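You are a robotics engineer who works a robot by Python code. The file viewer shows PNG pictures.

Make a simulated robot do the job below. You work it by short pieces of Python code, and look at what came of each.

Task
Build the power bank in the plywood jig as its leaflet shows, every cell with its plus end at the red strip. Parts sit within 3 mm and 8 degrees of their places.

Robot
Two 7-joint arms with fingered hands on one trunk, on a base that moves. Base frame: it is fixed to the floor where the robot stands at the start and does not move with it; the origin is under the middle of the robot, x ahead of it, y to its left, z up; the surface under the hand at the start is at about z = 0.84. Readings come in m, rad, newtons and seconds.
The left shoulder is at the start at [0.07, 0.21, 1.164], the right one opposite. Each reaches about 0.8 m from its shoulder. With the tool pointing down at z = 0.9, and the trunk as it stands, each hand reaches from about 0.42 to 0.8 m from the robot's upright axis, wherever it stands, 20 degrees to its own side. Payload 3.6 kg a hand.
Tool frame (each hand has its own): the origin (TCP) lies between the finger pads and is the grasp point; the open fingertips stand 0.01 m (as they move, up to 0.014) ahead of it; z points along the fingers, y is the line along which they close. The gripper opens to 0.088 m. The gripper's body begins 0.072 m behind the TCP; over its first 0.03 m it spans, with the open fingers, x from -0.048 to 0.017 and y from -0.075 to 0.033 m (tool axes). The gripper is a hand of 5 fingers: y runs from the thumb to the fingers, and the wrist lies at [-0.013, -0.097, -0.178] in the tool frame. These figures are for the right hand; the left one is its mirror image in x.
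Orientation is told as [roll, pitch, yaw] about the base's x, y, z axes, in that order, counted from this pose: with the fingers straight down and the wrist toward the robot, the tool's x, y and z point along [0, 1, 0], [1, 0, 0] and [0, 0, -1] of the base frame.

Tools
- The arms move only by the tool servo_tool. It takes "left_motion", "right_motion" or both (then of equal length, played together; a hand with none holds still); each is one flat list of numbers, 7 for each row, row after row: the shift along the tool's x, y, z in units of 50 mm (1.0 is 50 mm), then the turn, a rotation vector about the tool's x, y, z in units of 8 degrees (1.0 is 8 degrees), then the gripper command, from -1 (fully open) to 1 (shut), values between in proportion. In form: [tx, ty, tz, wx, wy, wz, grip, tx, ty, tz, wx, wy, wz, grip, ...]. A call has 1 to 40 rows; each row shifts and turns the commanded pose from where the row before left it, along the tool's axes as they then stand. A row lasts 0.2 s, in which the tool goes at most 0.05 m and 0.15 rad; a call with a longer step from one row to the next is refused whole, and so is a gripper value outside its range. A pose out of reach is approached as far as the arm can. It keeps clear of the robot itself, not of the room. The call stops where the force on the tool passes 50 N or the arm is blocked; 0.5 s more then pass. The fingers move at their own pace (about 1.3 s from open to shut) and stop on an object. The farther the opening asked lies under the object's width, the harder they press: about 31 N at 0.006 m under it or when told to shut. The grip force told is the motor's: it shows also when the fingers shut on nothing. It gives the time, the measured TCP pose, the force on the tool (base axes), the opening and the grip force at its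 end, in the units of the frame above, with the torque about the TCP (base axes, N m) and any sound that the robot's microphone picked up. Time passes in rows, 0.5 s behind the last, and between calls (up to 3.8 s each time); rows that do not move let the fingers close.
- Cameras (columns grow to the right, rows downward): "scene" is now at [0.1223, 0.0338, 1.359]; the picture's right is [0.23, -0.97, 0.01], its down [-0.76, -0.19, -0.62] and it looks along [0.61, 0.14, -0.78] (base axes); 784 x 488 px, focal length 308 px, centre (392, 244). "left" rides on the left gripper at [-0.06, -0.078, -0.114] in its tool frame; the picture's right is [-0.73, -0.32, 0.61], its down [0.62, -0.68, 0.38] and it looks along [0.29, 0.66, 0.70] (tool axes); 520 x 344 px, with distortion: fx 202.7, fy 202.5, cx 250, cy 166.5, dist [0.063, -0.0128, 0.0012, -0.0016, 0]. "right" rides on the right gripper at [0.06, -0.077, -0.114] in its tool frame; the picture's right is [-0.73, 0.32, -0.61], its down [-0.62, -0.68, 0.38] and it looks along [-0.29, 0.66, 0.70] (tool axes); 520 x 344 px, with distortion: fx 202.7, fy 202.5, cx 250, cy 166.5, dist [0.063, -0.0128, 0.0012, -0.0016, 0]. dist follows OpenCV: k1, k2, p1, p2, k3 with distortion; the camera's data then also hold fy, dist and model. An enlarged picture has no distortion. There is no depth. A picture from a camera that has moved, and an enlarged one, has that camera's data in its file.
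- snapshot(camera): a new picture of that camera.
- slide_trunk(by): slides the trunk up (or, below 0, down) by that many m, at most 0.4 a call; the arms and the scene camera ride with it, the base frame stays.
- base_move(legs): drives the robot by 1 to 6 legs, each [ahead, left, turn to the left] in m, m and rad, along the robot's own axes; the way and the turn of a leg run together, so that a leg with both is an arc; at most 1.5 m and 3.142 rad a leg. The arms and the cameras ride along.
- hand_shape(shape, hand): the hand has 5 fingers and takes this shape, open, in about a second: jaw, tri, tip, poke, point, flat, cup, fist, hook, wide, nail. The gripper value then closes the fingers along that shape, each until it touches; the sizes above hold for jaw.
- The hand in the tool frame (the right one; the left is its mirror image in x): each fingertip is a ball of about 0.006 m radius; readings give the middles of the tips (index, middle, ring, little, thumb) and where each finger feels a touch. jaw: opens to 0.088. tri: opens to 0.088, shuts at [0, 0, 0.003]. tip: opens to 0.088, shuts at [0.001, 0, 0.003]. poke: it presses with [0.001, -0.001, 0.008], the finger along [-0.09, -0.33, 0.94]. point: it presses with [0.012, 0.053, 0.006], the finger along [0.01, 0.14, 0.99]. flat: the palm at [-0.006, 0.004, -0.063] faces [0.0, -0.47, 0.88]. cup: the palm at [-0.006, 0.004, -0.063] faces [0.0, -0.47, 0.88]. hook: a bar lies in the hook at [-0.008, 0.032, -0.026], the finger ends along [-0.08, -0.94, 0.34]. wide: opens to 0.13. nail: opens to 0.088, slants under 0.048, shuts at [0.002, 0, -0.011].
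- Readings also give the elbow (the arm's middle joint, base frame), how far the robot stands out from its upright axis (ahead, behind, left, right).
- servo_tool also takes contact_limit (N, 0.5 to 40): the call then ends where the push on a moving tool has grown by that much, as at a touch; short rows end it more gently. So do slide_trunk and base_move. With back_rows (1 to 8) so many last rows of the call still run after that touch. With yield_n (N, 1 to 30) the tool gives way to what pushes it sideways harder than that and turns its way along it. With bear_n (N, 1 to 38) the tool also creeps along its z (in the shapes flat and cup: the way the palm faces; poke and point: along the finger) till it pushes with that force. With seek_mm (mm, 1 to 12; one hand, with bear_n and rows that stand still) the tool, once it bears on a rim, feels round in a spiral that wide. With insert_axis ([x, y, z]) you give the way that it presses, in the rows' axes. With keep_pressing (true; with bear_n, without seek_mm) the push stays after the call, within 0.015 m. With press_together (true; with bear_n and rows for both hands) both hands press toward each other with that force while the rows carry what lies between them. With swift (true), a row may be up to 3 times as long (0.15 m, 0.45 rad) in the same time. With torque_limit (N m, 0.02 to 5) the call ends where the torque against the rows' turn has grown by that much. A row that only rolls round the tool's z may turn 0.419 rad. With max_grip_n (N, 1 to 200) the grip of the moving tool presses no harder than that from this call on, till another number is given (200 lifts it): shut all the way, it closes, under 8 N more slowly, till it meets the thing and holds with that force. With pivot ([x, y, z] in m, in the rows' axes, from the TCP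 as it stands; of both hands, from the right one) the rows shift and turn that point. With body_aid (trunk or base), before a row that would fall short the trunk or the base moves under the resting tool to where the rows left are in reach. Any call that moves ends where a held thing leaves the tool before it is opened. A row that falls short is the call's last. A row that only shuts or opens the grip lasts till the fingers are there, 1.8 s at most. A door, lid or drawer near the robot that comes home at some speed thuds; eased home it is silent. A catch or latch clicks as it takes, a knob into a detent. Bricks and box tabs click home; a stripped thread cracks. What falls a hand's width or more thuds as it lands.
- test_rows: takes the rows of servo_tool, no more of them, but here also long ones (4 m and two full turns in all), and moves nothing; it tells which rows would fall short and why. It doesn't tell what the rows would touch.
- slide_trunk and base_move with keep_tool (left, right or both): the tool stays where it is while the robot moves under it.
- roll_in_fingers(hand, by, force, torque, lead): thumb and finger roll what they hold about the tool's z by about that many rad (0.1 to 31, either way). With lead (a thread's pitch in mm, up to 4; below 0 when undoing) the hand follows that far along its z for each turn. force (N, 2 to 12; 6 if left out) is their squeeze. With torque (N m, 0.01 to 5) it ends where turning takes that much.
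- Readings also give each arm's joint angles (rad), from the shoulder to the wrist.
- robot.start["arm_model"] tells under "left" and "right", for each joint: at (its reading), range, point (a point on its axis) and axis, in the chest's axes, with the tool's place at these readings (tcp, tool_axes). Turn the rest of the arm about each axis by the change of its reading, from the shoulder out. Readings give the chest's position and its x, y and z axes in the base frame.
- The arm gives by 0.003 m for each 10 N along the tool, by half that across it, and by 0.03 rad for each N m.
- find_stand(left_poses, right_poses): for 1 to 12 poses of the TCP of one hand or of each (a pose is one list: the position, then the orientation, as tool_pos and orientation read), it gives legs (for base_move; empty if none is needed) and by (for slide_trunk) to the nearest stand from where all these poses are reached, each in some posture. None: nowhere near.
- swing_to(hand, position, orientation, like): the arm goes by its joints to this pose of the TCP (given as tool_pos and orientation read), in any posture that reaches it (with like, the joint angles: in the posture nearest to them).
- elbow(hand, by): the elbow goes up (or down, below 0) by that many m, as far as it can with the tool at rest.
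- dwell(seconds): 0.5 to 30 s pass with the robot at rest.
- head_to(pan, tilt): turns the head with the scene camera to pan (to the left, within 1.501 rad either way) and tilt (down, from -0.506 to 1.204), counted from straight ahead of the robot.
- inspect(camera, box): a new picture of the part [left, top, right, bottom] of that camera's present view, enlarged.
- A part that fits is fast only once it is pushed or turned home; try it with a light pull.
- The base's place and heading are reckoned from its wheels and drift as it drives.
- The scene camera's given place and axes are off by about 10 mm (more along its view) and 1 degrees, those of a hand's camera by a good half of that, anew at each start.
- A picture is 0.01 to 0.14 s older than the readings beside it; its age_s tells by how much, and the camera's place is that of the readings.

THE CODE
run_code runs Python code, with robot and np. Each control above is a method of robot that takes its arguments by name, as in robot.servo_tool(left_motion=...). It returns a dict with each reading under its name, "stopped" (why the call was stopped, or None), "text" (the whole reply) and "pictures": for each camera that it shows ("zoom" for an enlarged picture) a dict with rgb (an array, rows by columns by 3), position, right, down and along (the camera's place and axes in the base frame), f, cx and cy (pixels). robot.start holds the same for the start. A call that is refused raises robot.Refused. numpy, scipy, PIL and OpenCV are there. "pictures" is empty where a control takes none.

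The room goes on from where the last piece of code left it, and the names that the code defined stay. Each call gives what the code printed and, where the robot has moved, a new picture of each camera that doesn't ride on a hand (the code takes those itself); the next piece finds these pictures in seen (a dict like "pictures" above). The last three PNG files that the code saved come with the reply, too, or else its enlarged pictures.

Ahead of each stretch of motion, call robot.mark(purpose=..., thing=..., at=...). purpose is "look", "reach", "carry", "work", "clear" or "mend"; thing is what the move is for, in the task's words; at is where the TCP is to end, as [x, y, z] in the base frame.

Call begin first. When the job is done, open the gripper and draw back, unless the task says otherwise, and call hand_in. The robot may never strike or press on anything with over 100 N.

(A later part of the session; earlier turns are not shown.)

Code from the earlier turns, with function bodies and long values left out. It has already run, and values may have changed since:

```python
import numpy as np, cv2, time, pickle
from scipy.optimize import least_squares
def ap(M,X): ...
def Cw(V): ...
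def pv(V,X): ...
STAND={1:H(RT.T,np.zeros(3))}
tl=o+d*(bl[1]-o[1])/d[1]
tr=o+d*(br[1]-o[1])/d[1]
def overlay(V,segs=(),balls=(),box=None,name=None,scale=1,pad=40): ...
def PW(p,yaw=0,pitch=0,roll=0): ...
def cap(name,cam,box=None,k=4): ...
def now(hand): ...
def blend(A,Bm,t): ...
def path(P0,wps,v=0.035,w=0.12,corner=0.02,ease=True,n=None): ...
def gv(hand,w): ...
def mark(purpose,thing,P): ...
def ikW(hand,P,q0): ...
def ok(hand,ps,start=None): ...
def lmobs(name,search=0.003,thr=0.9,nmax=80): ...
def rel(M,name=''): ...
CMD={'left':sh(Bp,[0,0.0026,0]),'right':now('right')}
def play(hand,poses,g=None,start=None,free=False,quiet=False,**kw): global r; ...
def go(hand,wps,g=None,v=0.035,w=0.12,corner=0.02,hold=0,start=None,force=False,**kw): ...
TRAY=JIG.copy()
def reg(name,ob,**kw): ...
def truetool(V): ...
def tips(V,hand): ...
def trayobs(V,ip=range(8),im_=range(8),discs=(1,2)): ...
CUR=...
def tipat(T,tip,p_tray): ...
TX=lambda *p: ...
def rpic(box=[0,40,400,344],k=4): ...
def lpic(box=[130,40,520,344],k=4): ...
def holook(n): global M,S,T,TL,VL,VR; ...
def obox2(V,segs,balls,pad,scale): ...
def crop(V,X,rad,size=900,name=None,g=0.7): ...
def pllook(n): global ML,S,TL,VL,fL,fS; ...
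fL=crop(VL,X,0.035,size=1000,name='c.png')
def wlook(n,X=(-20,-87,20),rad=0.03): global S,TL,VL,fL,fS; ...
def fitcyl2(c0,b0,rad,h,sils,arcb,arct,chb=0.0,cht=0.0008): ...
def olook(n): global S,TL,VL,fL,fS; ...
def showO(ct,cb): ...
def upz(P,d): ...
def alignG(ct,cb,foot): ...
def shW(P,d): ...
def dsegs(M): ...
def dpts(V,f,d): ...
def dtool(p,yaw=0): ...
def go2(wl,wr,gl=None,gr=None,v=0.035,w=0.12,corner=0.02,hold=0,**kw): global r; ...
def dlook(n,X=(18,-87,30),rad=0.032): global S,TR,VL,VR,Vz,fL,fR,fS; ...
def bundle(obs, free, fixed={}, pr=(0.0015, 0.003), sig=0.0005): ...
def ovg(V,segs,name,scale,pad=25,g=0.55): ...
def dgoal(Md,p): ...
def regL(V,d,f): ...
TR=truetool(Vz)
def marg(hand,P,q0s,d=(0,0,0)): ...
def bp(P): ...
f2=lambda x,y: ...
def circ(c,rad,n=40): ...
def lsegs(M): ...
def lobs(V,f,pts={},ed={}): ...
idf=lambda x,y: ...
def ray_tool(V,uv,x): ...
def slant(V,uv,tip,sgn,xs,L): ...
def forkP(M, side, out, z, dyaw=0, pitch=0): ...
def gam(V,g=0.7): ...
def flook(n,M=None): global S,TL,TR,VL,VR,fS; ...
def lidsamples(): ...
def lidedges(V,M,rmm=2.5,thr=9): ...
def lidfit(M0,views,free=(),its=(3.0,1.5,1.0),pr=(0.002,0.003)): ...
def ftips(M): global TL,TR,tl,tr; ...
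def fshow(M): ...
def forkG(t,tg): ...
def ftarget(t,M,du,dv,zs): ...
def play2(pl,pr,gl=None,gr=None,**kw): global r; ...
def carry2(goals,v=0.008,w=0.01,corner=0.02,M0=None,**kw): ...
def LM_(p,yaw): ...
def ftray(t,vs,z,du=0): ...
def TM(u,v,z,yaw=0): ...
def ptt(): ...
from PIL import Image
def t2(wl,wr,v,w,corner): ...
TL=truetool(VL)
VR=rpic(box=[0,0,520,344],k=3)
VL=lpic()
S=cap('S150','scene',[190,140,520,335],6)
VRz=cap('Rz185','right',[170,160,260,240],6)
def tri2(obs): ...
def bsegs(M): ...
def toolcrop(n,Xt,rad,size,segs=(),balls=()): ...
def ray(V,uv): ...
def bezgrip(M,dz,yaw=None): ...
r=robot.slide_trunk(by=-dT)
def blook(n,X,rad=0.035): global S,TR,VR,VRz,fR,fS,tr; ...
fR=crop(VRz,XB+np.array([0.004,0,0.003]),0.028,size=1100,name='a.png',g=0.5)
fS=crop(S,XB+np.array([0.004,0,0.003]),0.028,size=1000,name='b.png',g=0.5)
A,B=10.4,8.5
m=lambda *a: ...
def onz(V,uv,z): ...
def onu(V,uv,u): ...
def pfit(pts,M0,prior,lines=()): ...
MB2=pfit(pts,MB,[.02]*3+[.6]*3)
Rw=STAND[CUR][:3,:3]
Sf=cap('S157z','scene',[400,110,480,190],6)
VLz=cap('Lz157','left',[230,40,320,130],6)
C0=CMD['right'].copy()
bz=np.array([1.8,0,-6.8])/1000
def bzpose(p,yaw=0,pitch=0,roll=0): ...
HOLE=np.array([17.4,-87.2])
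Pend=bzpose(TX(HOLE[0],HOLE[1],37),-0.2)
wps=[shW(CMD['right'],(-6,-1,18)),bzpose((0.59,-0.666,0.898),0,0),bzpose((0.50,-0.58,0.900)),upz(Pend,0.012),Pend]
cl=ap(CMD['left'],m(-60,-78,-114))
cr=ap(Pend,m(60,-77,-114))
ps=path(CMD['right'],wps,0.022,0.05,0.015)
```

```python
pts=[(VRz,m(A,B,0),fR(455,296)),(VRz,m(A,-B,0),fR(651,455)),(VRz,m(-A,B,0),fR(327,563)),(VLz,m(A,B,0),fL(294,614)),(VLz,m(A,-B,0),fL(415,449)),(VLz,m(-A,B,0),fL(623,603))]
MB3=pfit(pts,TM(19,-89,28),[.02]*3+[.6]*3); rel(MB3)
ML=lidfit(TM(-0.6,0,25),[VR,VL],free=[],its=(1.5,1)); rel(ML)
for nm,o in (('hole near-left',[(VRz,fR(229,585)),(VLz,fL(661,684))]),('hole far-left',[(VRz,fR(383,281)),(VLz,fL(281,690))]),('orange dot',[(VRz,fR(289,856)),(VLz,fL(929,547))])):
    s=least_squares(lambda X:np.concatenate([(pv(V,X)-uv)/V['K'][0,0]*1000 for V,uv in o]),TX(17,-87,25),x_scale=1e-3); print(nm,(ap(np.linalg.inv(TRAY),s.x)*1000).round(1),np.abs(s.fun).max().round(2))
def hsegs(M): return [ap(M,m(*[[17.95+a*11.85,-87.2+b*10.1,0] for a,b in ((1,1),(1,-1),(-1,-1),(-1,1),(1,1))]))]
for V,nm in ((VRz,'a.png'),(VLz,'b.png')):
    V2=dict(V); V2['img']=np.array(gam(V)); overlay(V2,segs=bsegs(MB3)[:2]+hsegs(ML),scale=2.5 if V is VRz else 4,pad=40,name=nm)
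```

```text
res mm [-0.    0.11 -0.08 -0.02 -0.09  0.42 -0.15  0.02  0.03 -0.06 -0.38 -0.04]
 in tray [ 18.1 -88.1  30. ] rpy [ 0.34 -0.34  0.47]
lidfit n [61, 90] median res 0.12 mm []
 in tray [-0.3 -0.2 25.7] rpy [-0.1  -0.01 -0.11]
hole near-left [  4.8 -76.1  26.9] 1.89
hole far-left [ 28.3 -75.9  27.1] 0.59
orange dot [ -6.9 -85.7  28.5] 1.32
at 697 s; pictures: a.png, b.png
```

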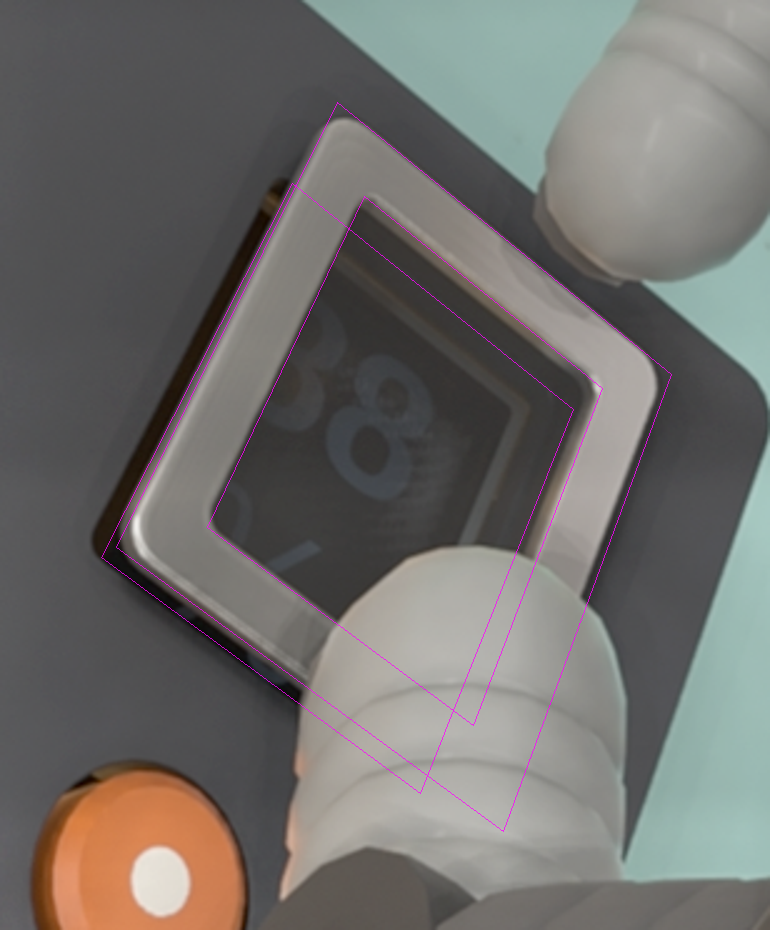

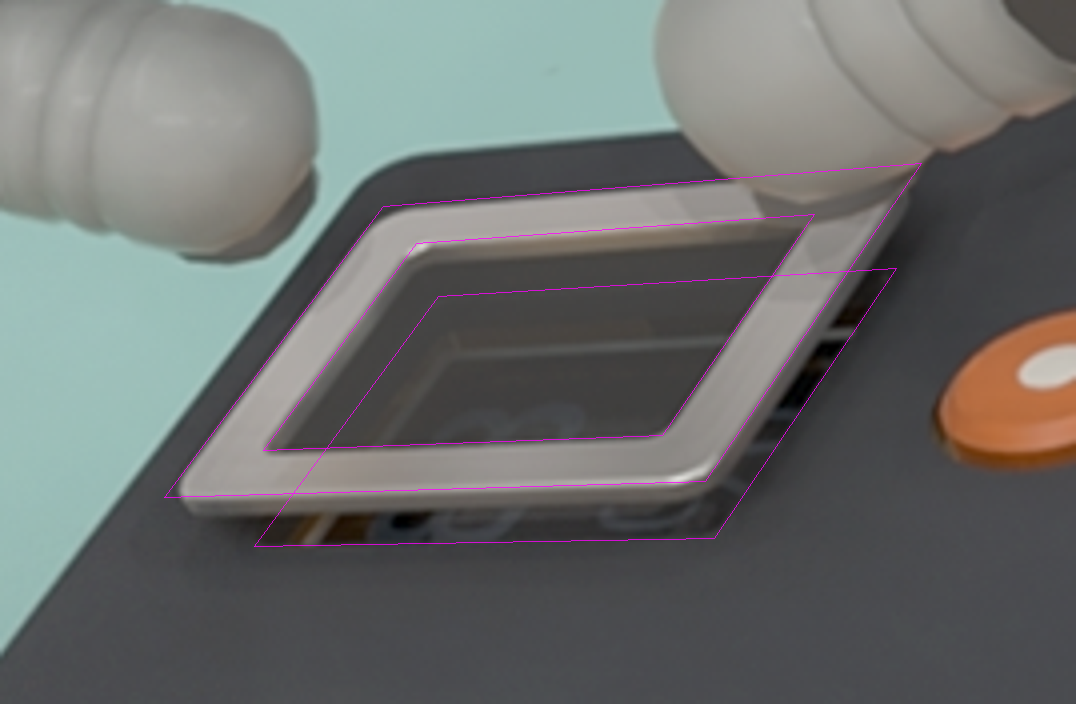

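```python
ql=np.array(r['left_joint angles']); print(ql,(np.array(r['left_fingertips'])[0]*1000).round(1))
tipL=np.array([-1.9,1.5,2.6])/1000
Rout=PW(np.array((0.368,-0.525,0.915)),0,0,25)
wr=[upz(CMD['right'],0.018),Rout]
for yaw,pitch,roll in ((-40,-10,-25),(-45,-12,-15),(-55,-14,-12),(-60,-15,-15),(-35,-12,-18)):
    Pp=tipat(PW(TX(0,0,0),yaw,pitch,roll),tipL,(22.5,-92.5,42))
    w1=blend(CMD['left'],Pp,0.65); w1[2,3]+=0.008
    print(yaw,pitch,roll,'finger',(Pp[:3,:3]@np.array([0.09,-0.33,0.94])).round(2),round(ikW('left',Pp,ql)[1],2),t2([w1,Pp],wr,0.02,0.08,0.012),ap(Pp,m(-60,-78,-114)).round(3))
print(ap(Rout,m(60,-77,-114)).round(3))
```

```text
[ 0.016  1.677 -0.7    2.194  0.298  0.175  1.091] [-2.4 -1.9  2.1]
-40 -10 -25 finger [-0.03 -0.15 -0.99] 0.25 (9, True, True) [ 0.254 -0.398  0.979]
NOT OK: left hand would fall short: row 8, 9 (row 8: the arm would meet the other arm; short by 0.006 m and 0.0 rad; the last pose is in reach with the trunk moved by -0.05 m; with body_aid the robot looks for a place from which the rows are in reach)
left fingertips at the last pose, as now bent (base frame): [[0.486, -0.303, 0.891], [0.477, -0.287, 0.93], [0.478, -0.272, 0.934], [0.48, -0.262, 0.939], [0.473, -0.299, 0.925]]
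-45 -12 -15 finger [ 0.03  0.04 -1.  ] 0.19 (9, False, True) [ 0.251 -0.406  0.979]
NOT OK: left hand would fall short: row 9 (row 9: the arm would meet the other arm; short by 0.006 m and 0.017 rad; the last pose is in reach with the trunk moved by -0.05 m; with body_aid the robot looks for a place from which the rows are in reach)
left fingertips at the last pose, as now bent (base frame): [[0.486, -0.302, 0.891], [0.478, -0.29, 0.931], [0.481, -0.276, 0.937], [0.484, -0.266, 0.943], [0.473, -0.3, 0.925]]
-55 -14 -12 finger [ 0.12  0.12 -0.99] 0.21 (9, False, True) [ 0.252 -0.395  0.975]
-60 -15 -15 finger [ 0.16  0.08 -0.98] 0.25 (9, True, True) [ 0.254 -0.383  0.969]
NOT OK: left hand would fall short: row 8, 9 (row 8: the arm would meet the other arm; short by 0.011 m and 0.017 rad; the last pose is in reach with the trunk moved by -0.05 m; with body_aid the robot looks for a place from which the rows are in reach)
left fingertips at the last pose, as now bent (base frame): [[0.485, -0.303, 0.891], [0.474, -0.285, 0.929], [0.474, -0.27, 0.932], [0.473, -0.259, 0.935], [0.473, -0.298, 0.925]]
-35 -12 -18 finger [-0.02 -0.05 -1.  ] 0.17 (9, False, True) [ 0.25  -0.418  0.982]
[ 0.291 -0.519  1.044]
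at 697 s; pictures: scene
```

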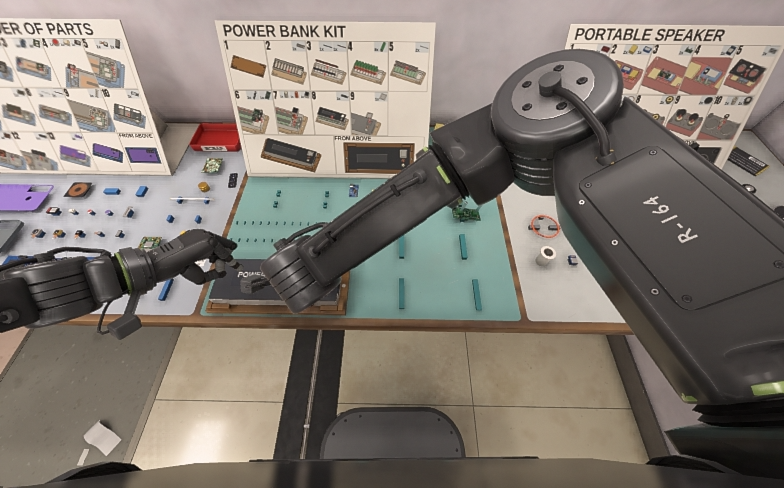

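```python
Pp=tipat(PW(TX(0,0,0),-40,-10,-25),tipL,(22.5,-92.5,42))
w1=blend(CMD['left'],Pp,0.65); w1[2,3]+=0.008
mark('mend','bezel',upz(Pp,-0.007))
go2([w1,Pp],wr,gr=gv('right',0.04),v=0.02,w=0.08,corner=0.012,hold=1)
def plook(n,X=(18,-88,29),rad=0.03):
    global VR,VRz,S,TL,tl,fR,fS,VL,VLz,fL
    X=TX(*X)
    VR=rpic(box=[0,0,400,344],k=3); VL=lpic()
    def zoom(V0,cam,nm):
        Vt=cap('tmp',cam,None,1); Vt['dx']=V0['dx'].copy(); p=pv(Vt,X)*520/Vt['img'].shape[1]
        V=cap(nm,cam,[int(max(p[0]-55,0)),int(max(p[1]-55,0)),int(min(p[0]+55,520)),int(min(p[1]+55,344))],6); V['dx']=V0['dx'].copy(); return V
    VRz=zoom(VR,'right','Rz%d'%n); VLz=zoom(VL,'left','Lz%d'%n)
    S=cap('S%d'%n,'scene',[190,150,520,335],6); reg('S%d'%n,lmobs('S%d'%n)+trayobs(S,(),(),(1,2)))
    TL=truetool(VLz); tl=tips(VLz,'left')[0]; print('index in tray',(ap(np.linalg.inv(TRAY),tl)*1000).round(1).tolist())
    fR=crop(VRz,X,rad,size=1000,name='a.png'); fS=crop(S,X,rad,size=1000,name='b.png'); fL=crop(VLz,X,rad,size=1000,name='c.png')
plook(160)
```

```text
left at [ 370.2 -442.2  893. ] rpy [-13.8 -23.  -35. ] w 0.2 f 0.1 F [-0.1 -0.4 -0.4] err [-0.2 -0.6 -1. ] mm [ 0.2   0.03 -0.08] deg | stopped: None
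    left joints allow a turn about the tool's z of: [5.061, -1.222]
    right joints allow a turn about the tool's z of: [1.047, -6.283]
right at [ 368.6 -524.3  914.1] rpy [25.   0.5  0.5] w 39.6 f 0.1 F [ 0.3  0.6 -0.4] err [ 0.6  0.7 -0.9] mm [0.03 0.48 0.49] deg | stopped: None
    left joints allow a turn about the tool's z of: [5.061, -1.222]
    right joints allow a turn about the tool's z of: [1.047, -6.283]
reg R195 82 mrad med 0.35 max 8.42 dx [ 1.1  1.4 -0.1  2.2  1.4 -1.5]
R195
reg L196 28 mrad med 0.14 max 1.18 dx [-0.3 -0.8  0.5 -0.6  0.1  0. ]
L196
reg S160 39 mrad med 0.16 max 1.03 dx [ 0.1  0.1  0.1 -0.4  0.7 -0.4]
index in tray [21.6, -91.8, 39.4]
at 702 s; pictures: scene, a.png, b.png, c.png
```

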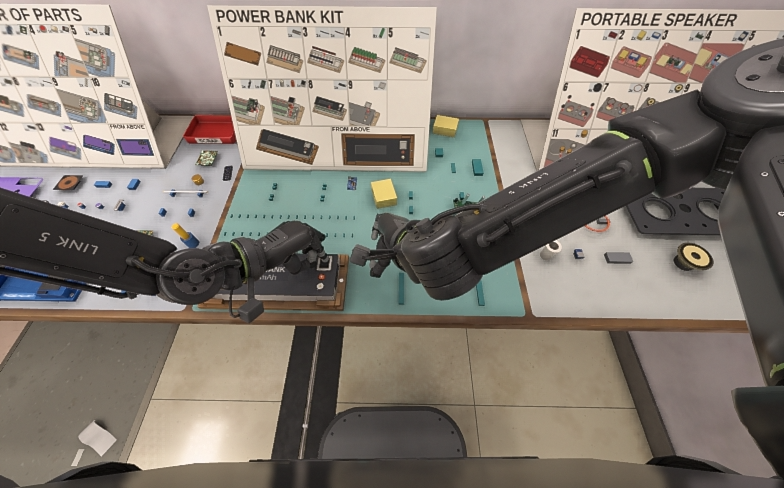

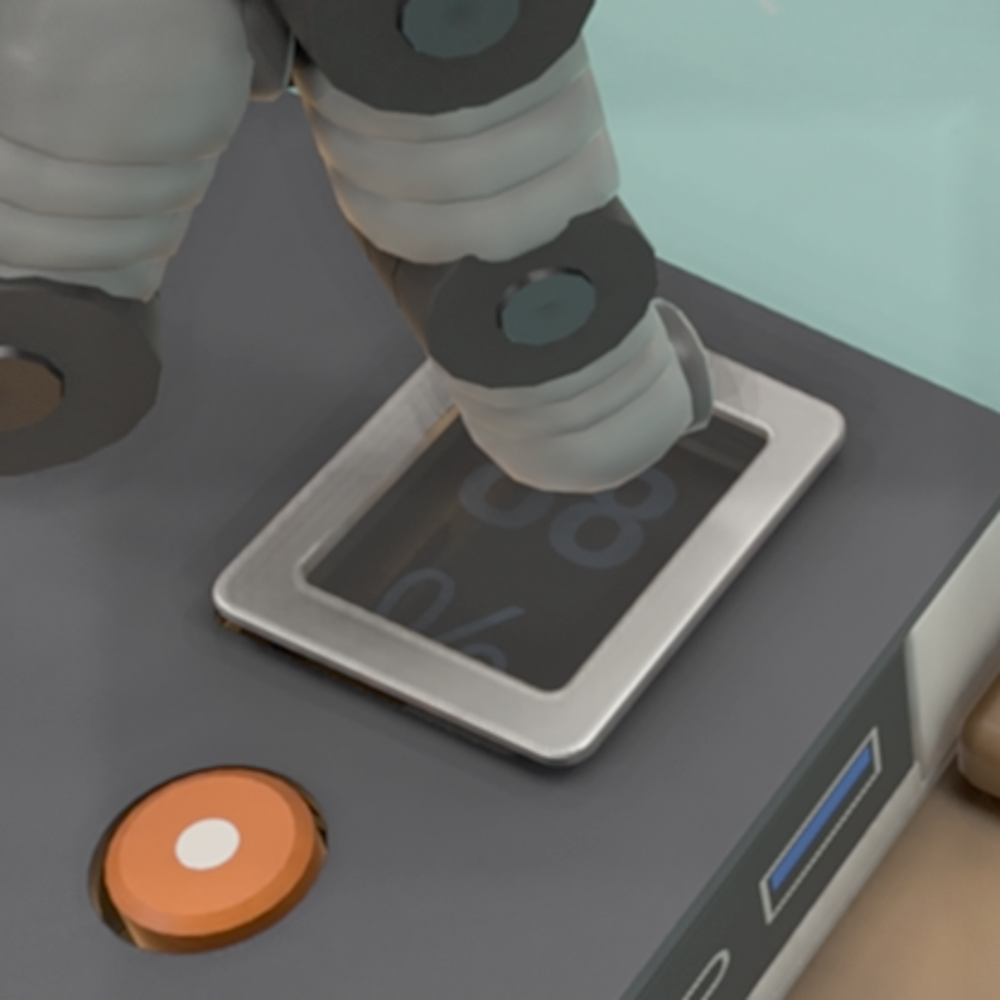

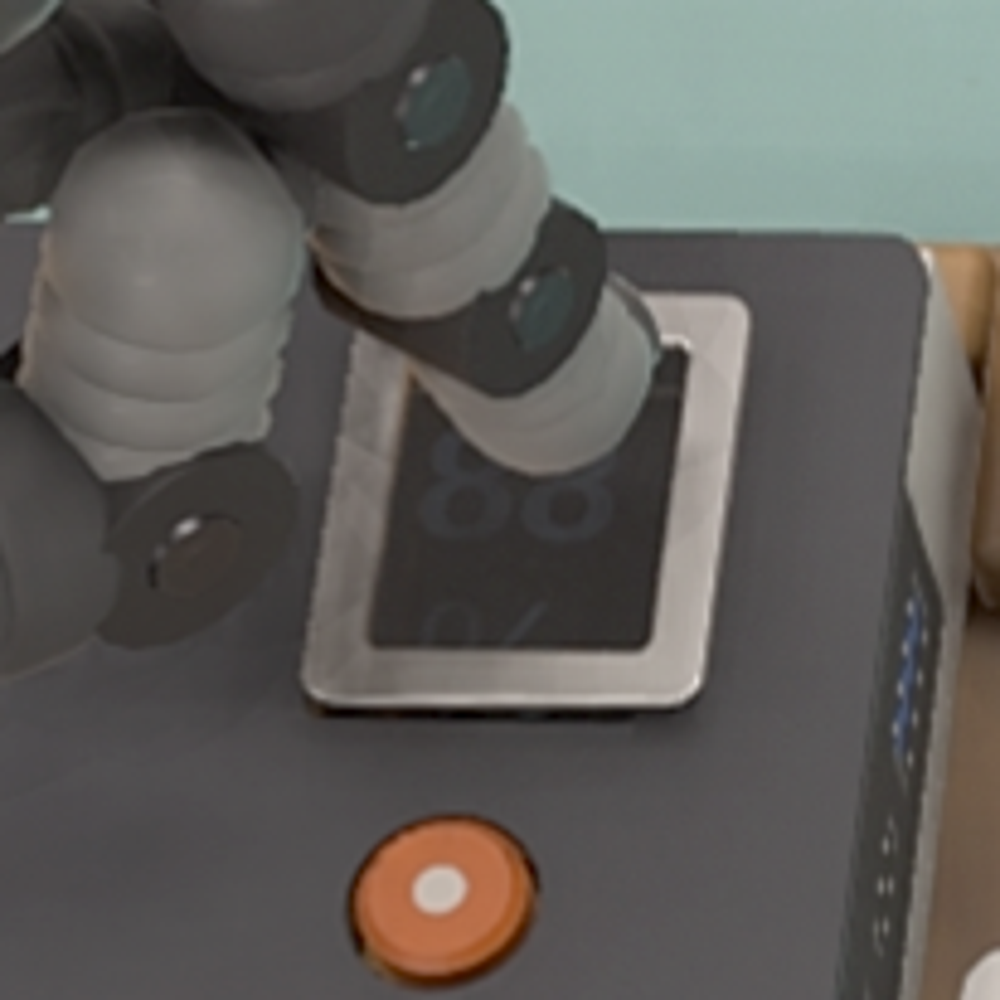

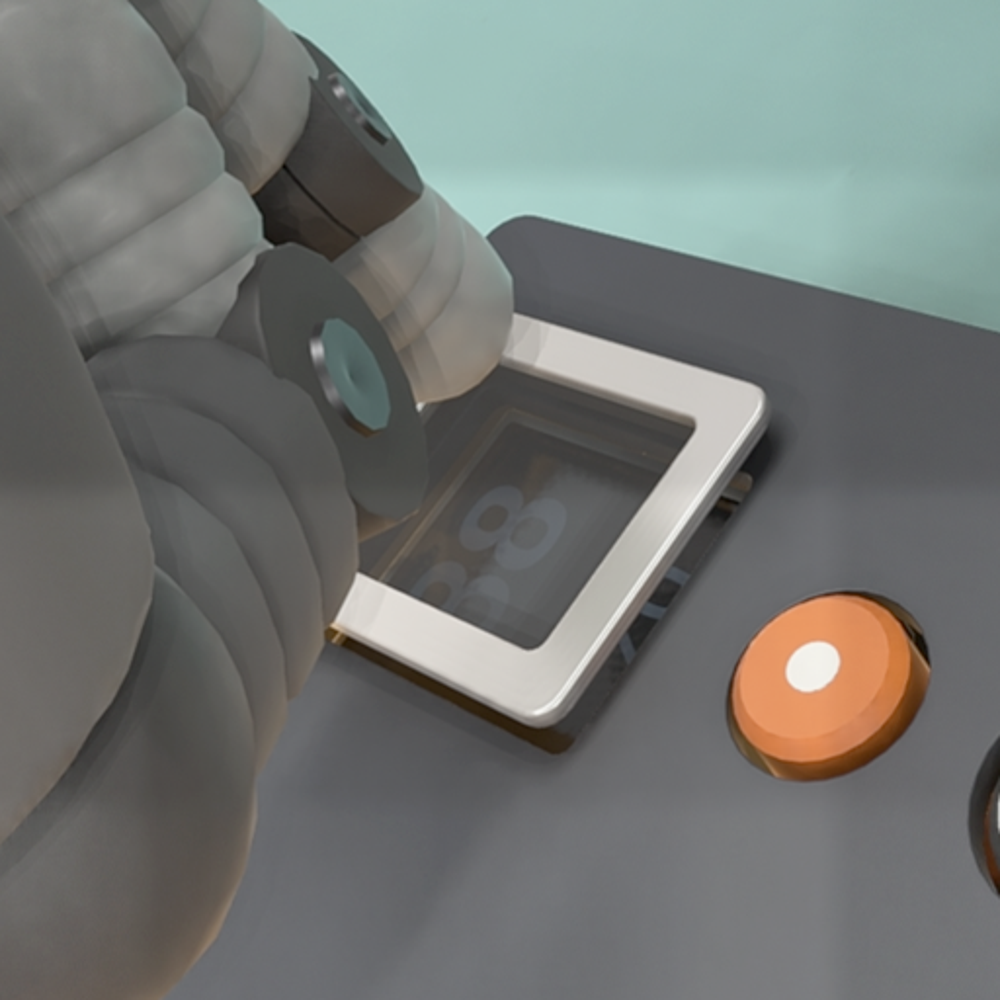

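```python
def tri3(o):
    s=least_squares(lambda X:np.concatenate([(pv(V,X)-uv)*ap(np.linalg.inv(Cw(V)),X)[2]/V['K'][0,0]*1000 for V,uv in o]),TX(17,-87,25),x_scale=1e-3); return s.x,np.abs(s.fun).max().round(2)
def T_(X): return (ap(np.linalg.inv(TRAY),X)*1000).round(1)
dots=[(VRz,fR(207,843)),(S,fS(440,889)),(VLz,fL(812,667))]
D,e=tri3(dots); print('dot',T_(D),e)
off={id(V):pv(V,D)-uv for V,uv in dots}
o=lambda V,uv:uv+off[id(V)]
pts=[(VRz,m(-A,B,0),o(VRz,fR(295,572))),(VRz,m(-A,-B,0),o(VRz,fR(557,698))),(VRz,m(A,-B,0),o(VRz,fR(779,431))),(S,m(-A,B,0),o(S,fS(366,648))),(S,m(-A,-B,0),o(S,fS(650,651))),(S,m(A,-B,0),o(S,fS(694,341))),(VLz,m(-A,B,0),o(VLz,fL(541,656))),(VLz,m(-A,-B,0),o(VLz,fL(699,420)))]
MB3=pfit(pts,TM(19,-89,28),[.02]*3+[.6]*3); rel(MB3)
for z in (25.0,25.5,26): print(z,[T_(onz(VLz,o(VLz,fL(*p)),0.8507+z/1000)).tolist() for p in ((567,761),(758,476),(321,640))])
print('index rel bezel',(ap(np.linalg.inv(MB3),tl)*1000).round(1))
V2=dict(VRz); V2['img']=np.array(gam(VRz)); overlay(V2,segs=bsegs(MB3)[:2],balls=[(tl,0.006)],scale=3,pad=40,name='a.png')
V2=dict(S); V2['img']=np.array(gam(S)); overlay(V2,segs=bsegs(MB3)[:2],balls=[(tl,0.006)],scale=5,pad=40,name='b.png')
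```

```text
dot [ -5.8 -87.1  26.2] 0.3
res mm [ 0.14  0.28 -0.01 -0.1  -0.12  0.03  0.01 -0.02 -0.01  0.05 -0.01  0.   -0.32 -0.04  0.1  -0.02]
 in tray [ 19.6 -89.4  28.2] rpy [-1.12 -2.05 -0.51]
25.0 [[5.5, -77.2, 25.0], [5.8, -97.1, 25.0], [27.4, -76.9, 25.0]]
25.5 [[5.0, -77.0, 25.5], [5.4, -96.8, 25.5], [26.8, -76.7, 25.5]]
26 [[4.6, -76.9, 26.0], [4.9, -96.6, 26.0], [26.2, -76.6, 26.0]]
index rel bezel [ 2.4 -2.6 11.1]
at 702 s; pictures: a.png, b.png
```

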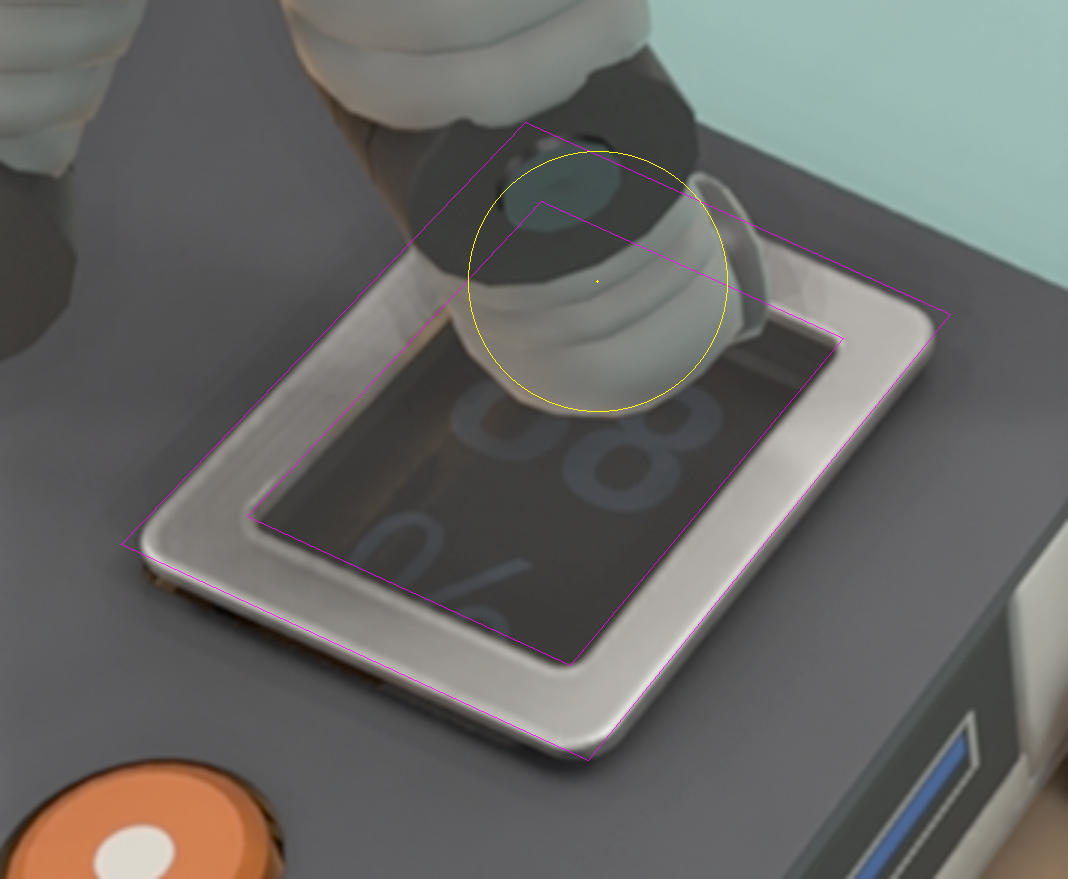

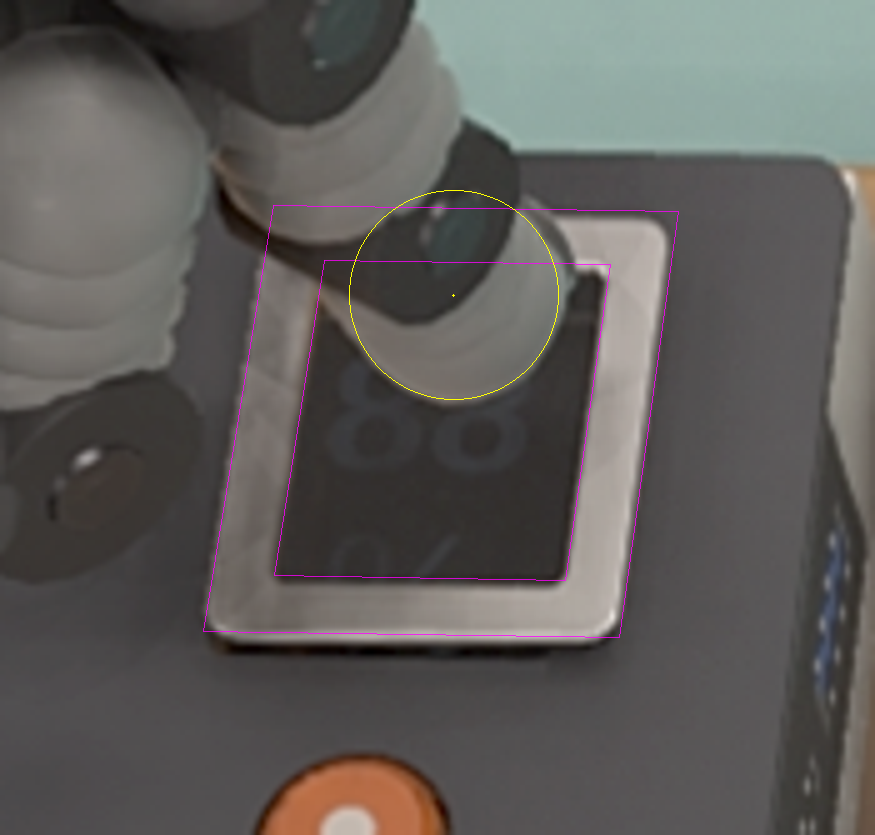

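```python
mark('work','bezel',shW(CMD['left'],(-2.5,3,-7)))
P1=shW(CMD['left'],(1.0,-0.6,-3.8))
go('left',[P1],v=0.002,w=0.05)
C0=CMD['left'].copy()
ps=[C0]*5+[shW(C0,(-0.48*i,0.52*i,0)) for i in range(1,9)]+[shW(C0,(-3.84,4.16,0))]*2
play('left',ps,bear_n=2.5); CMD['left']=now('left')
print([l for l in r['text'].split('\n') if 'mean' in l or 'heard' in l or 'bear' in l or 'crept' in l], r['text'].split('\n')[-1])
plook(161)
```

```text
left at [ 371.7 -441.6  889.4] rpy [-13.8 -23.  -35. ] w 0.2 f 0.0 F [ 0.3  0.4 -0.4] err [ 0.3  0.5 -0.8] mm [ 0.2   0.03 -0.08] deg | stopped: None
    left joints allow a turn about the tool's z of: [0.524, -0.524]
left at [ 367.4 -438.1  885.6] rpy [-13.8 -23.  -35. ] w 0.2 f 0.0 F [ 1.6 -0.2  2.7] err [-0.2 -0.2 -4.6] mm [ 0.2   0.03 -0.08] deg | stopped: None
    left_touch: [[0.0026, 0.0028, 0.0084], -, -, -, -]
    left joints allow a turn about the tool's z of: [0.524, -0.524]
    heard: snap
['left_mean force: [0.8, -0.33, 2.79]', 'right_mean force: [0.16, -0.23, 0.38]', 'heard: snap'] heard: snap
reg R197 80 mrad med 0.36 max 6.39 dx [ 1.5  0.7 -0.3  0.2  0.7 -1. ]
R197
reg L198 26 mrad med 0.14 max 1.33 dx [ 0.1 -0.1  1.3 -0.6  1.3 -0.9]
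L198
reg S161 39 mrad med 0.16 max 1.02 dx [ 0.1  0.1  0.2 -0.5  0.8 -0.4]
index in tray [21.4, -90.2, 32.2]
at 707 s; pictures: scene, a.png, b.png, c.png
```

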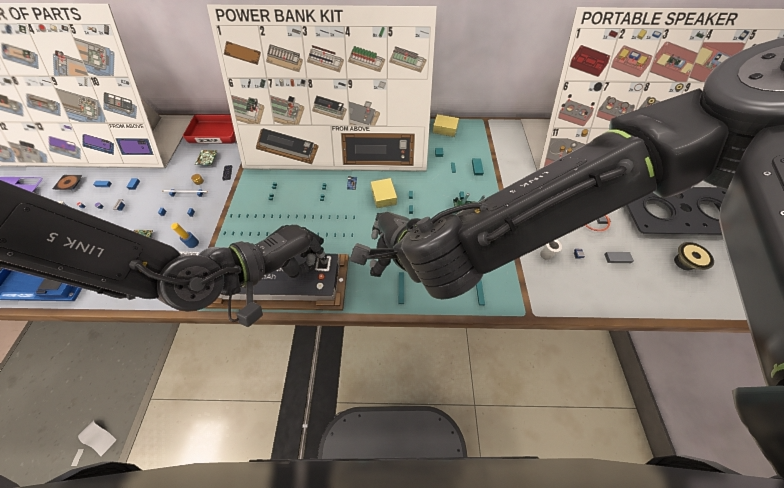

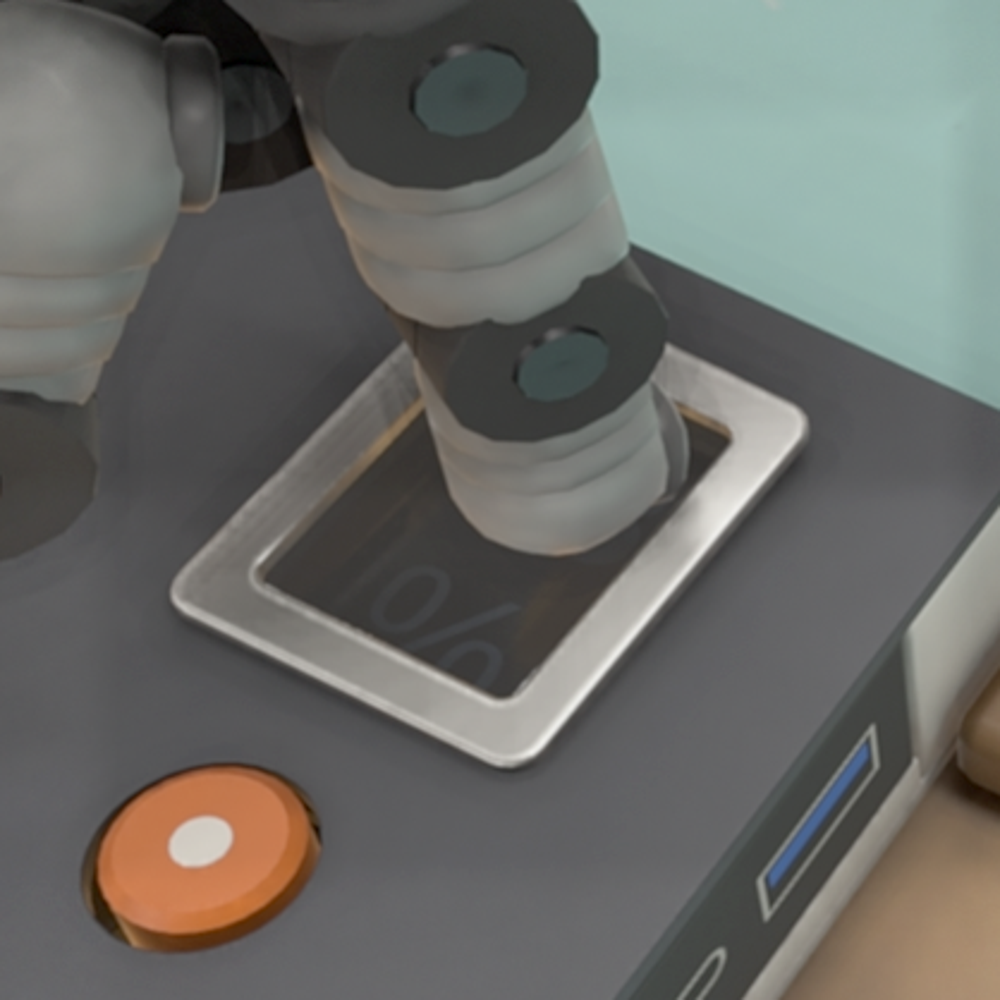

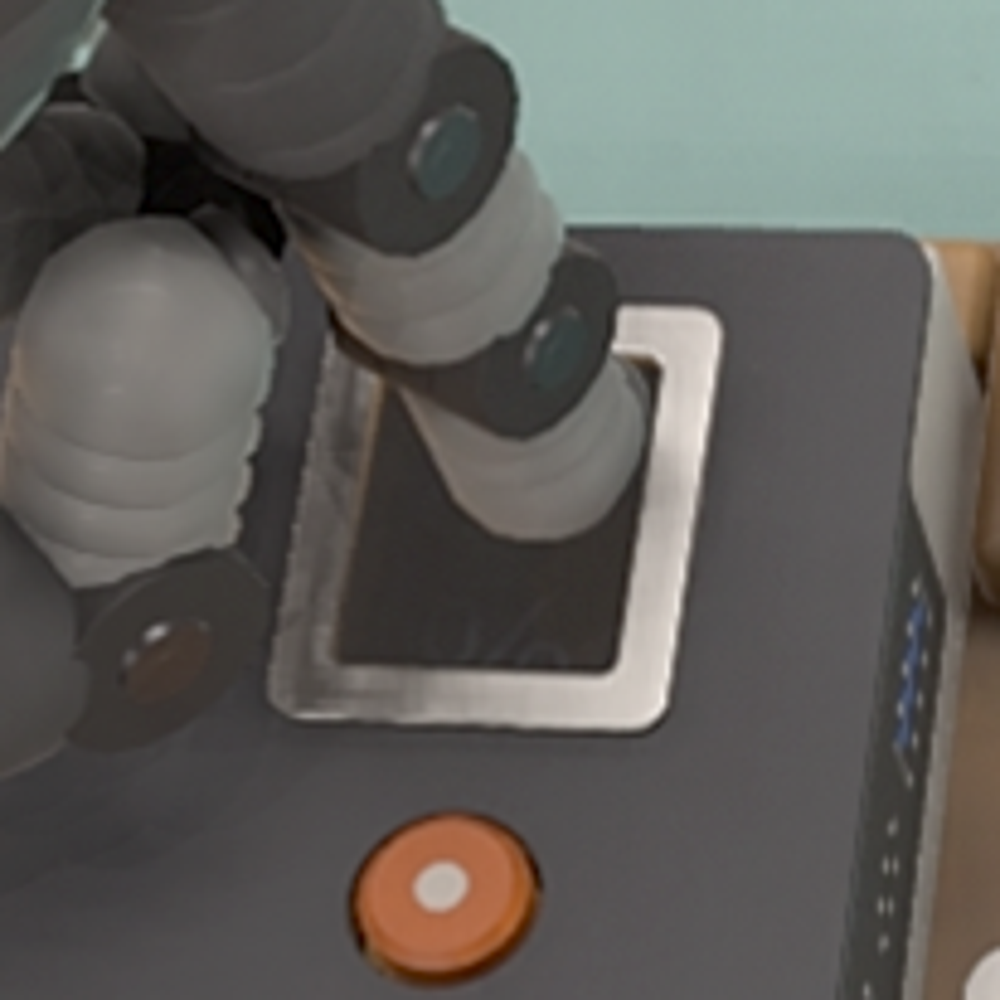

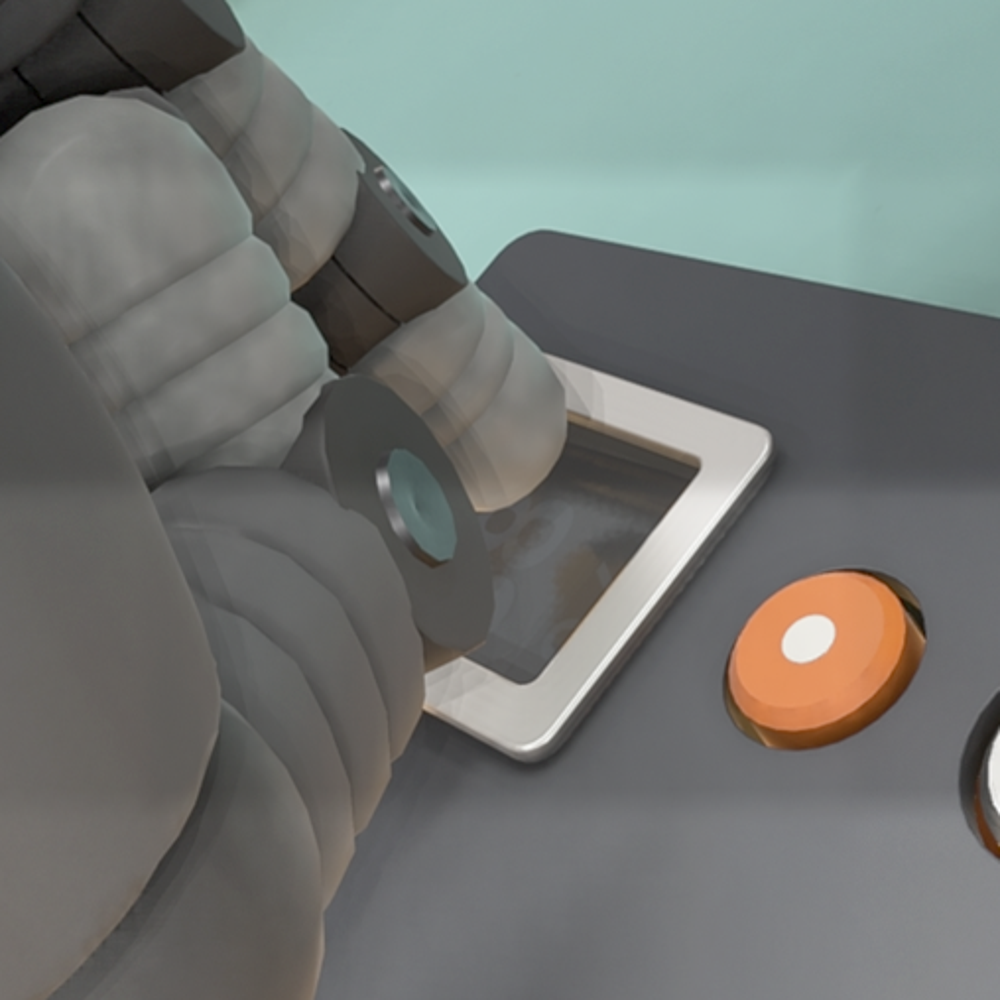

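```python
dots=[(VRz,fR(201,841)),(S,fS(440,887)),(VLz,fL(808,638))]
D,e=tri3(dots); print('dot',T_(D),e)
off={id(V):pv(V,D)-uv for V,uv in dots}
pts=[(VRz,m(-A,B,0),o(VRz,fR(251,575))),(VRz,m(-A,-B,0),o(VRz,fR(507,706))),(VRz,m(A,-B,0),o(VRz,fR(739,425))),(S,m(-A,B,0),o(S,fS(329,665))),(S,m(-A,-B,0),o(S,fS(617,675))),(S,m(A,-B,0),o(S,fS(667,356))),(VLz,m(-A,B,0),o(VLz,fL(526,688))),(VLz,m(-A,-B,0),o(VLz,fL(704,458)))]
MB4=pfit(pts,TM(17.5,-87,26.5),[.02]*3+[.6]*3); rel(MB4)
wl=[upz(CMD['left'],0.025),PW(np.array((0.33,-0.24,0.985)),-35,-10,-25)]
wr=[PW(np.array((0.39,-0.66,0.985)),10,0,20)]
print(t2(wl,wr,0.03,0.08,0.015))
```

```text
dot [ -6.2 -87.2  27. ] 0.25
res mm [ 0.14  0.    0.04 -0.15 -0.05  0.2   0.02 -0.13 -0.22  0.08 -0.2  -0.13  0.11 -0.08  0.2  -0.02]
 in tray [ 18.3 -87.6  28.4] rpy [-0.32 -6.27 -2.23]
(10, True, True)
at 707 s; pictures: scene
```

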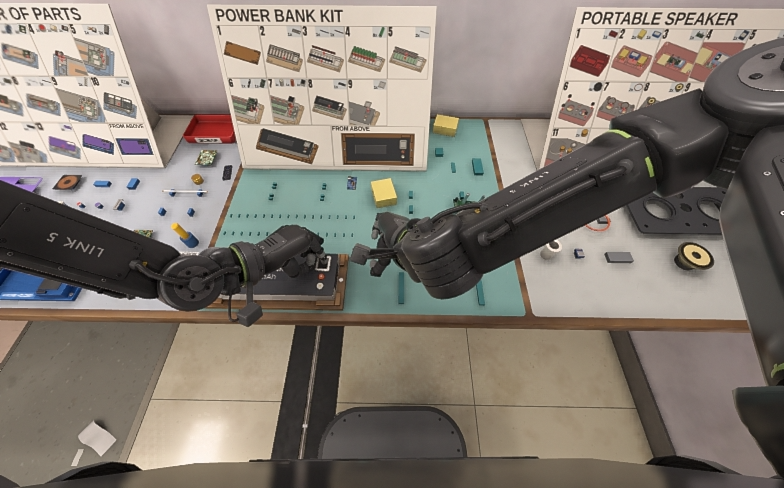

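```python
MBf=pfit(pts,TM(17.5,-87,26.5),[.02]*3+[.002,.002,.6]); rel(MBf)
def ov(V,M,nm,sc):
    V2=dict(V); V2['img']=np.array(gam(V)); 
    overlay(V2,segs=bsegs(M)[:2],scale=sc,pad=25,name=nm)
ov(VRz,MB4,'a.png',4); ov(VRz,MBf,'b.png',4)
crop(VRz,TX(18,-99,26),0.018,size=1100,name='c.png',g=0.55)
```

```text
res mm [ 0.03 -0.    0.31 -0.5  -0.06  0.78 -0.03 -0.11 -0.18 -0.31 -0.36  0.46  0.1  -0.13 -0.11 -0.14]
 in tray [ 18.5 -87.3  27.4] rpy [-0.01 -0.07 -0.54]
at 707 s; pictures: a.png, b.png, c.png
```

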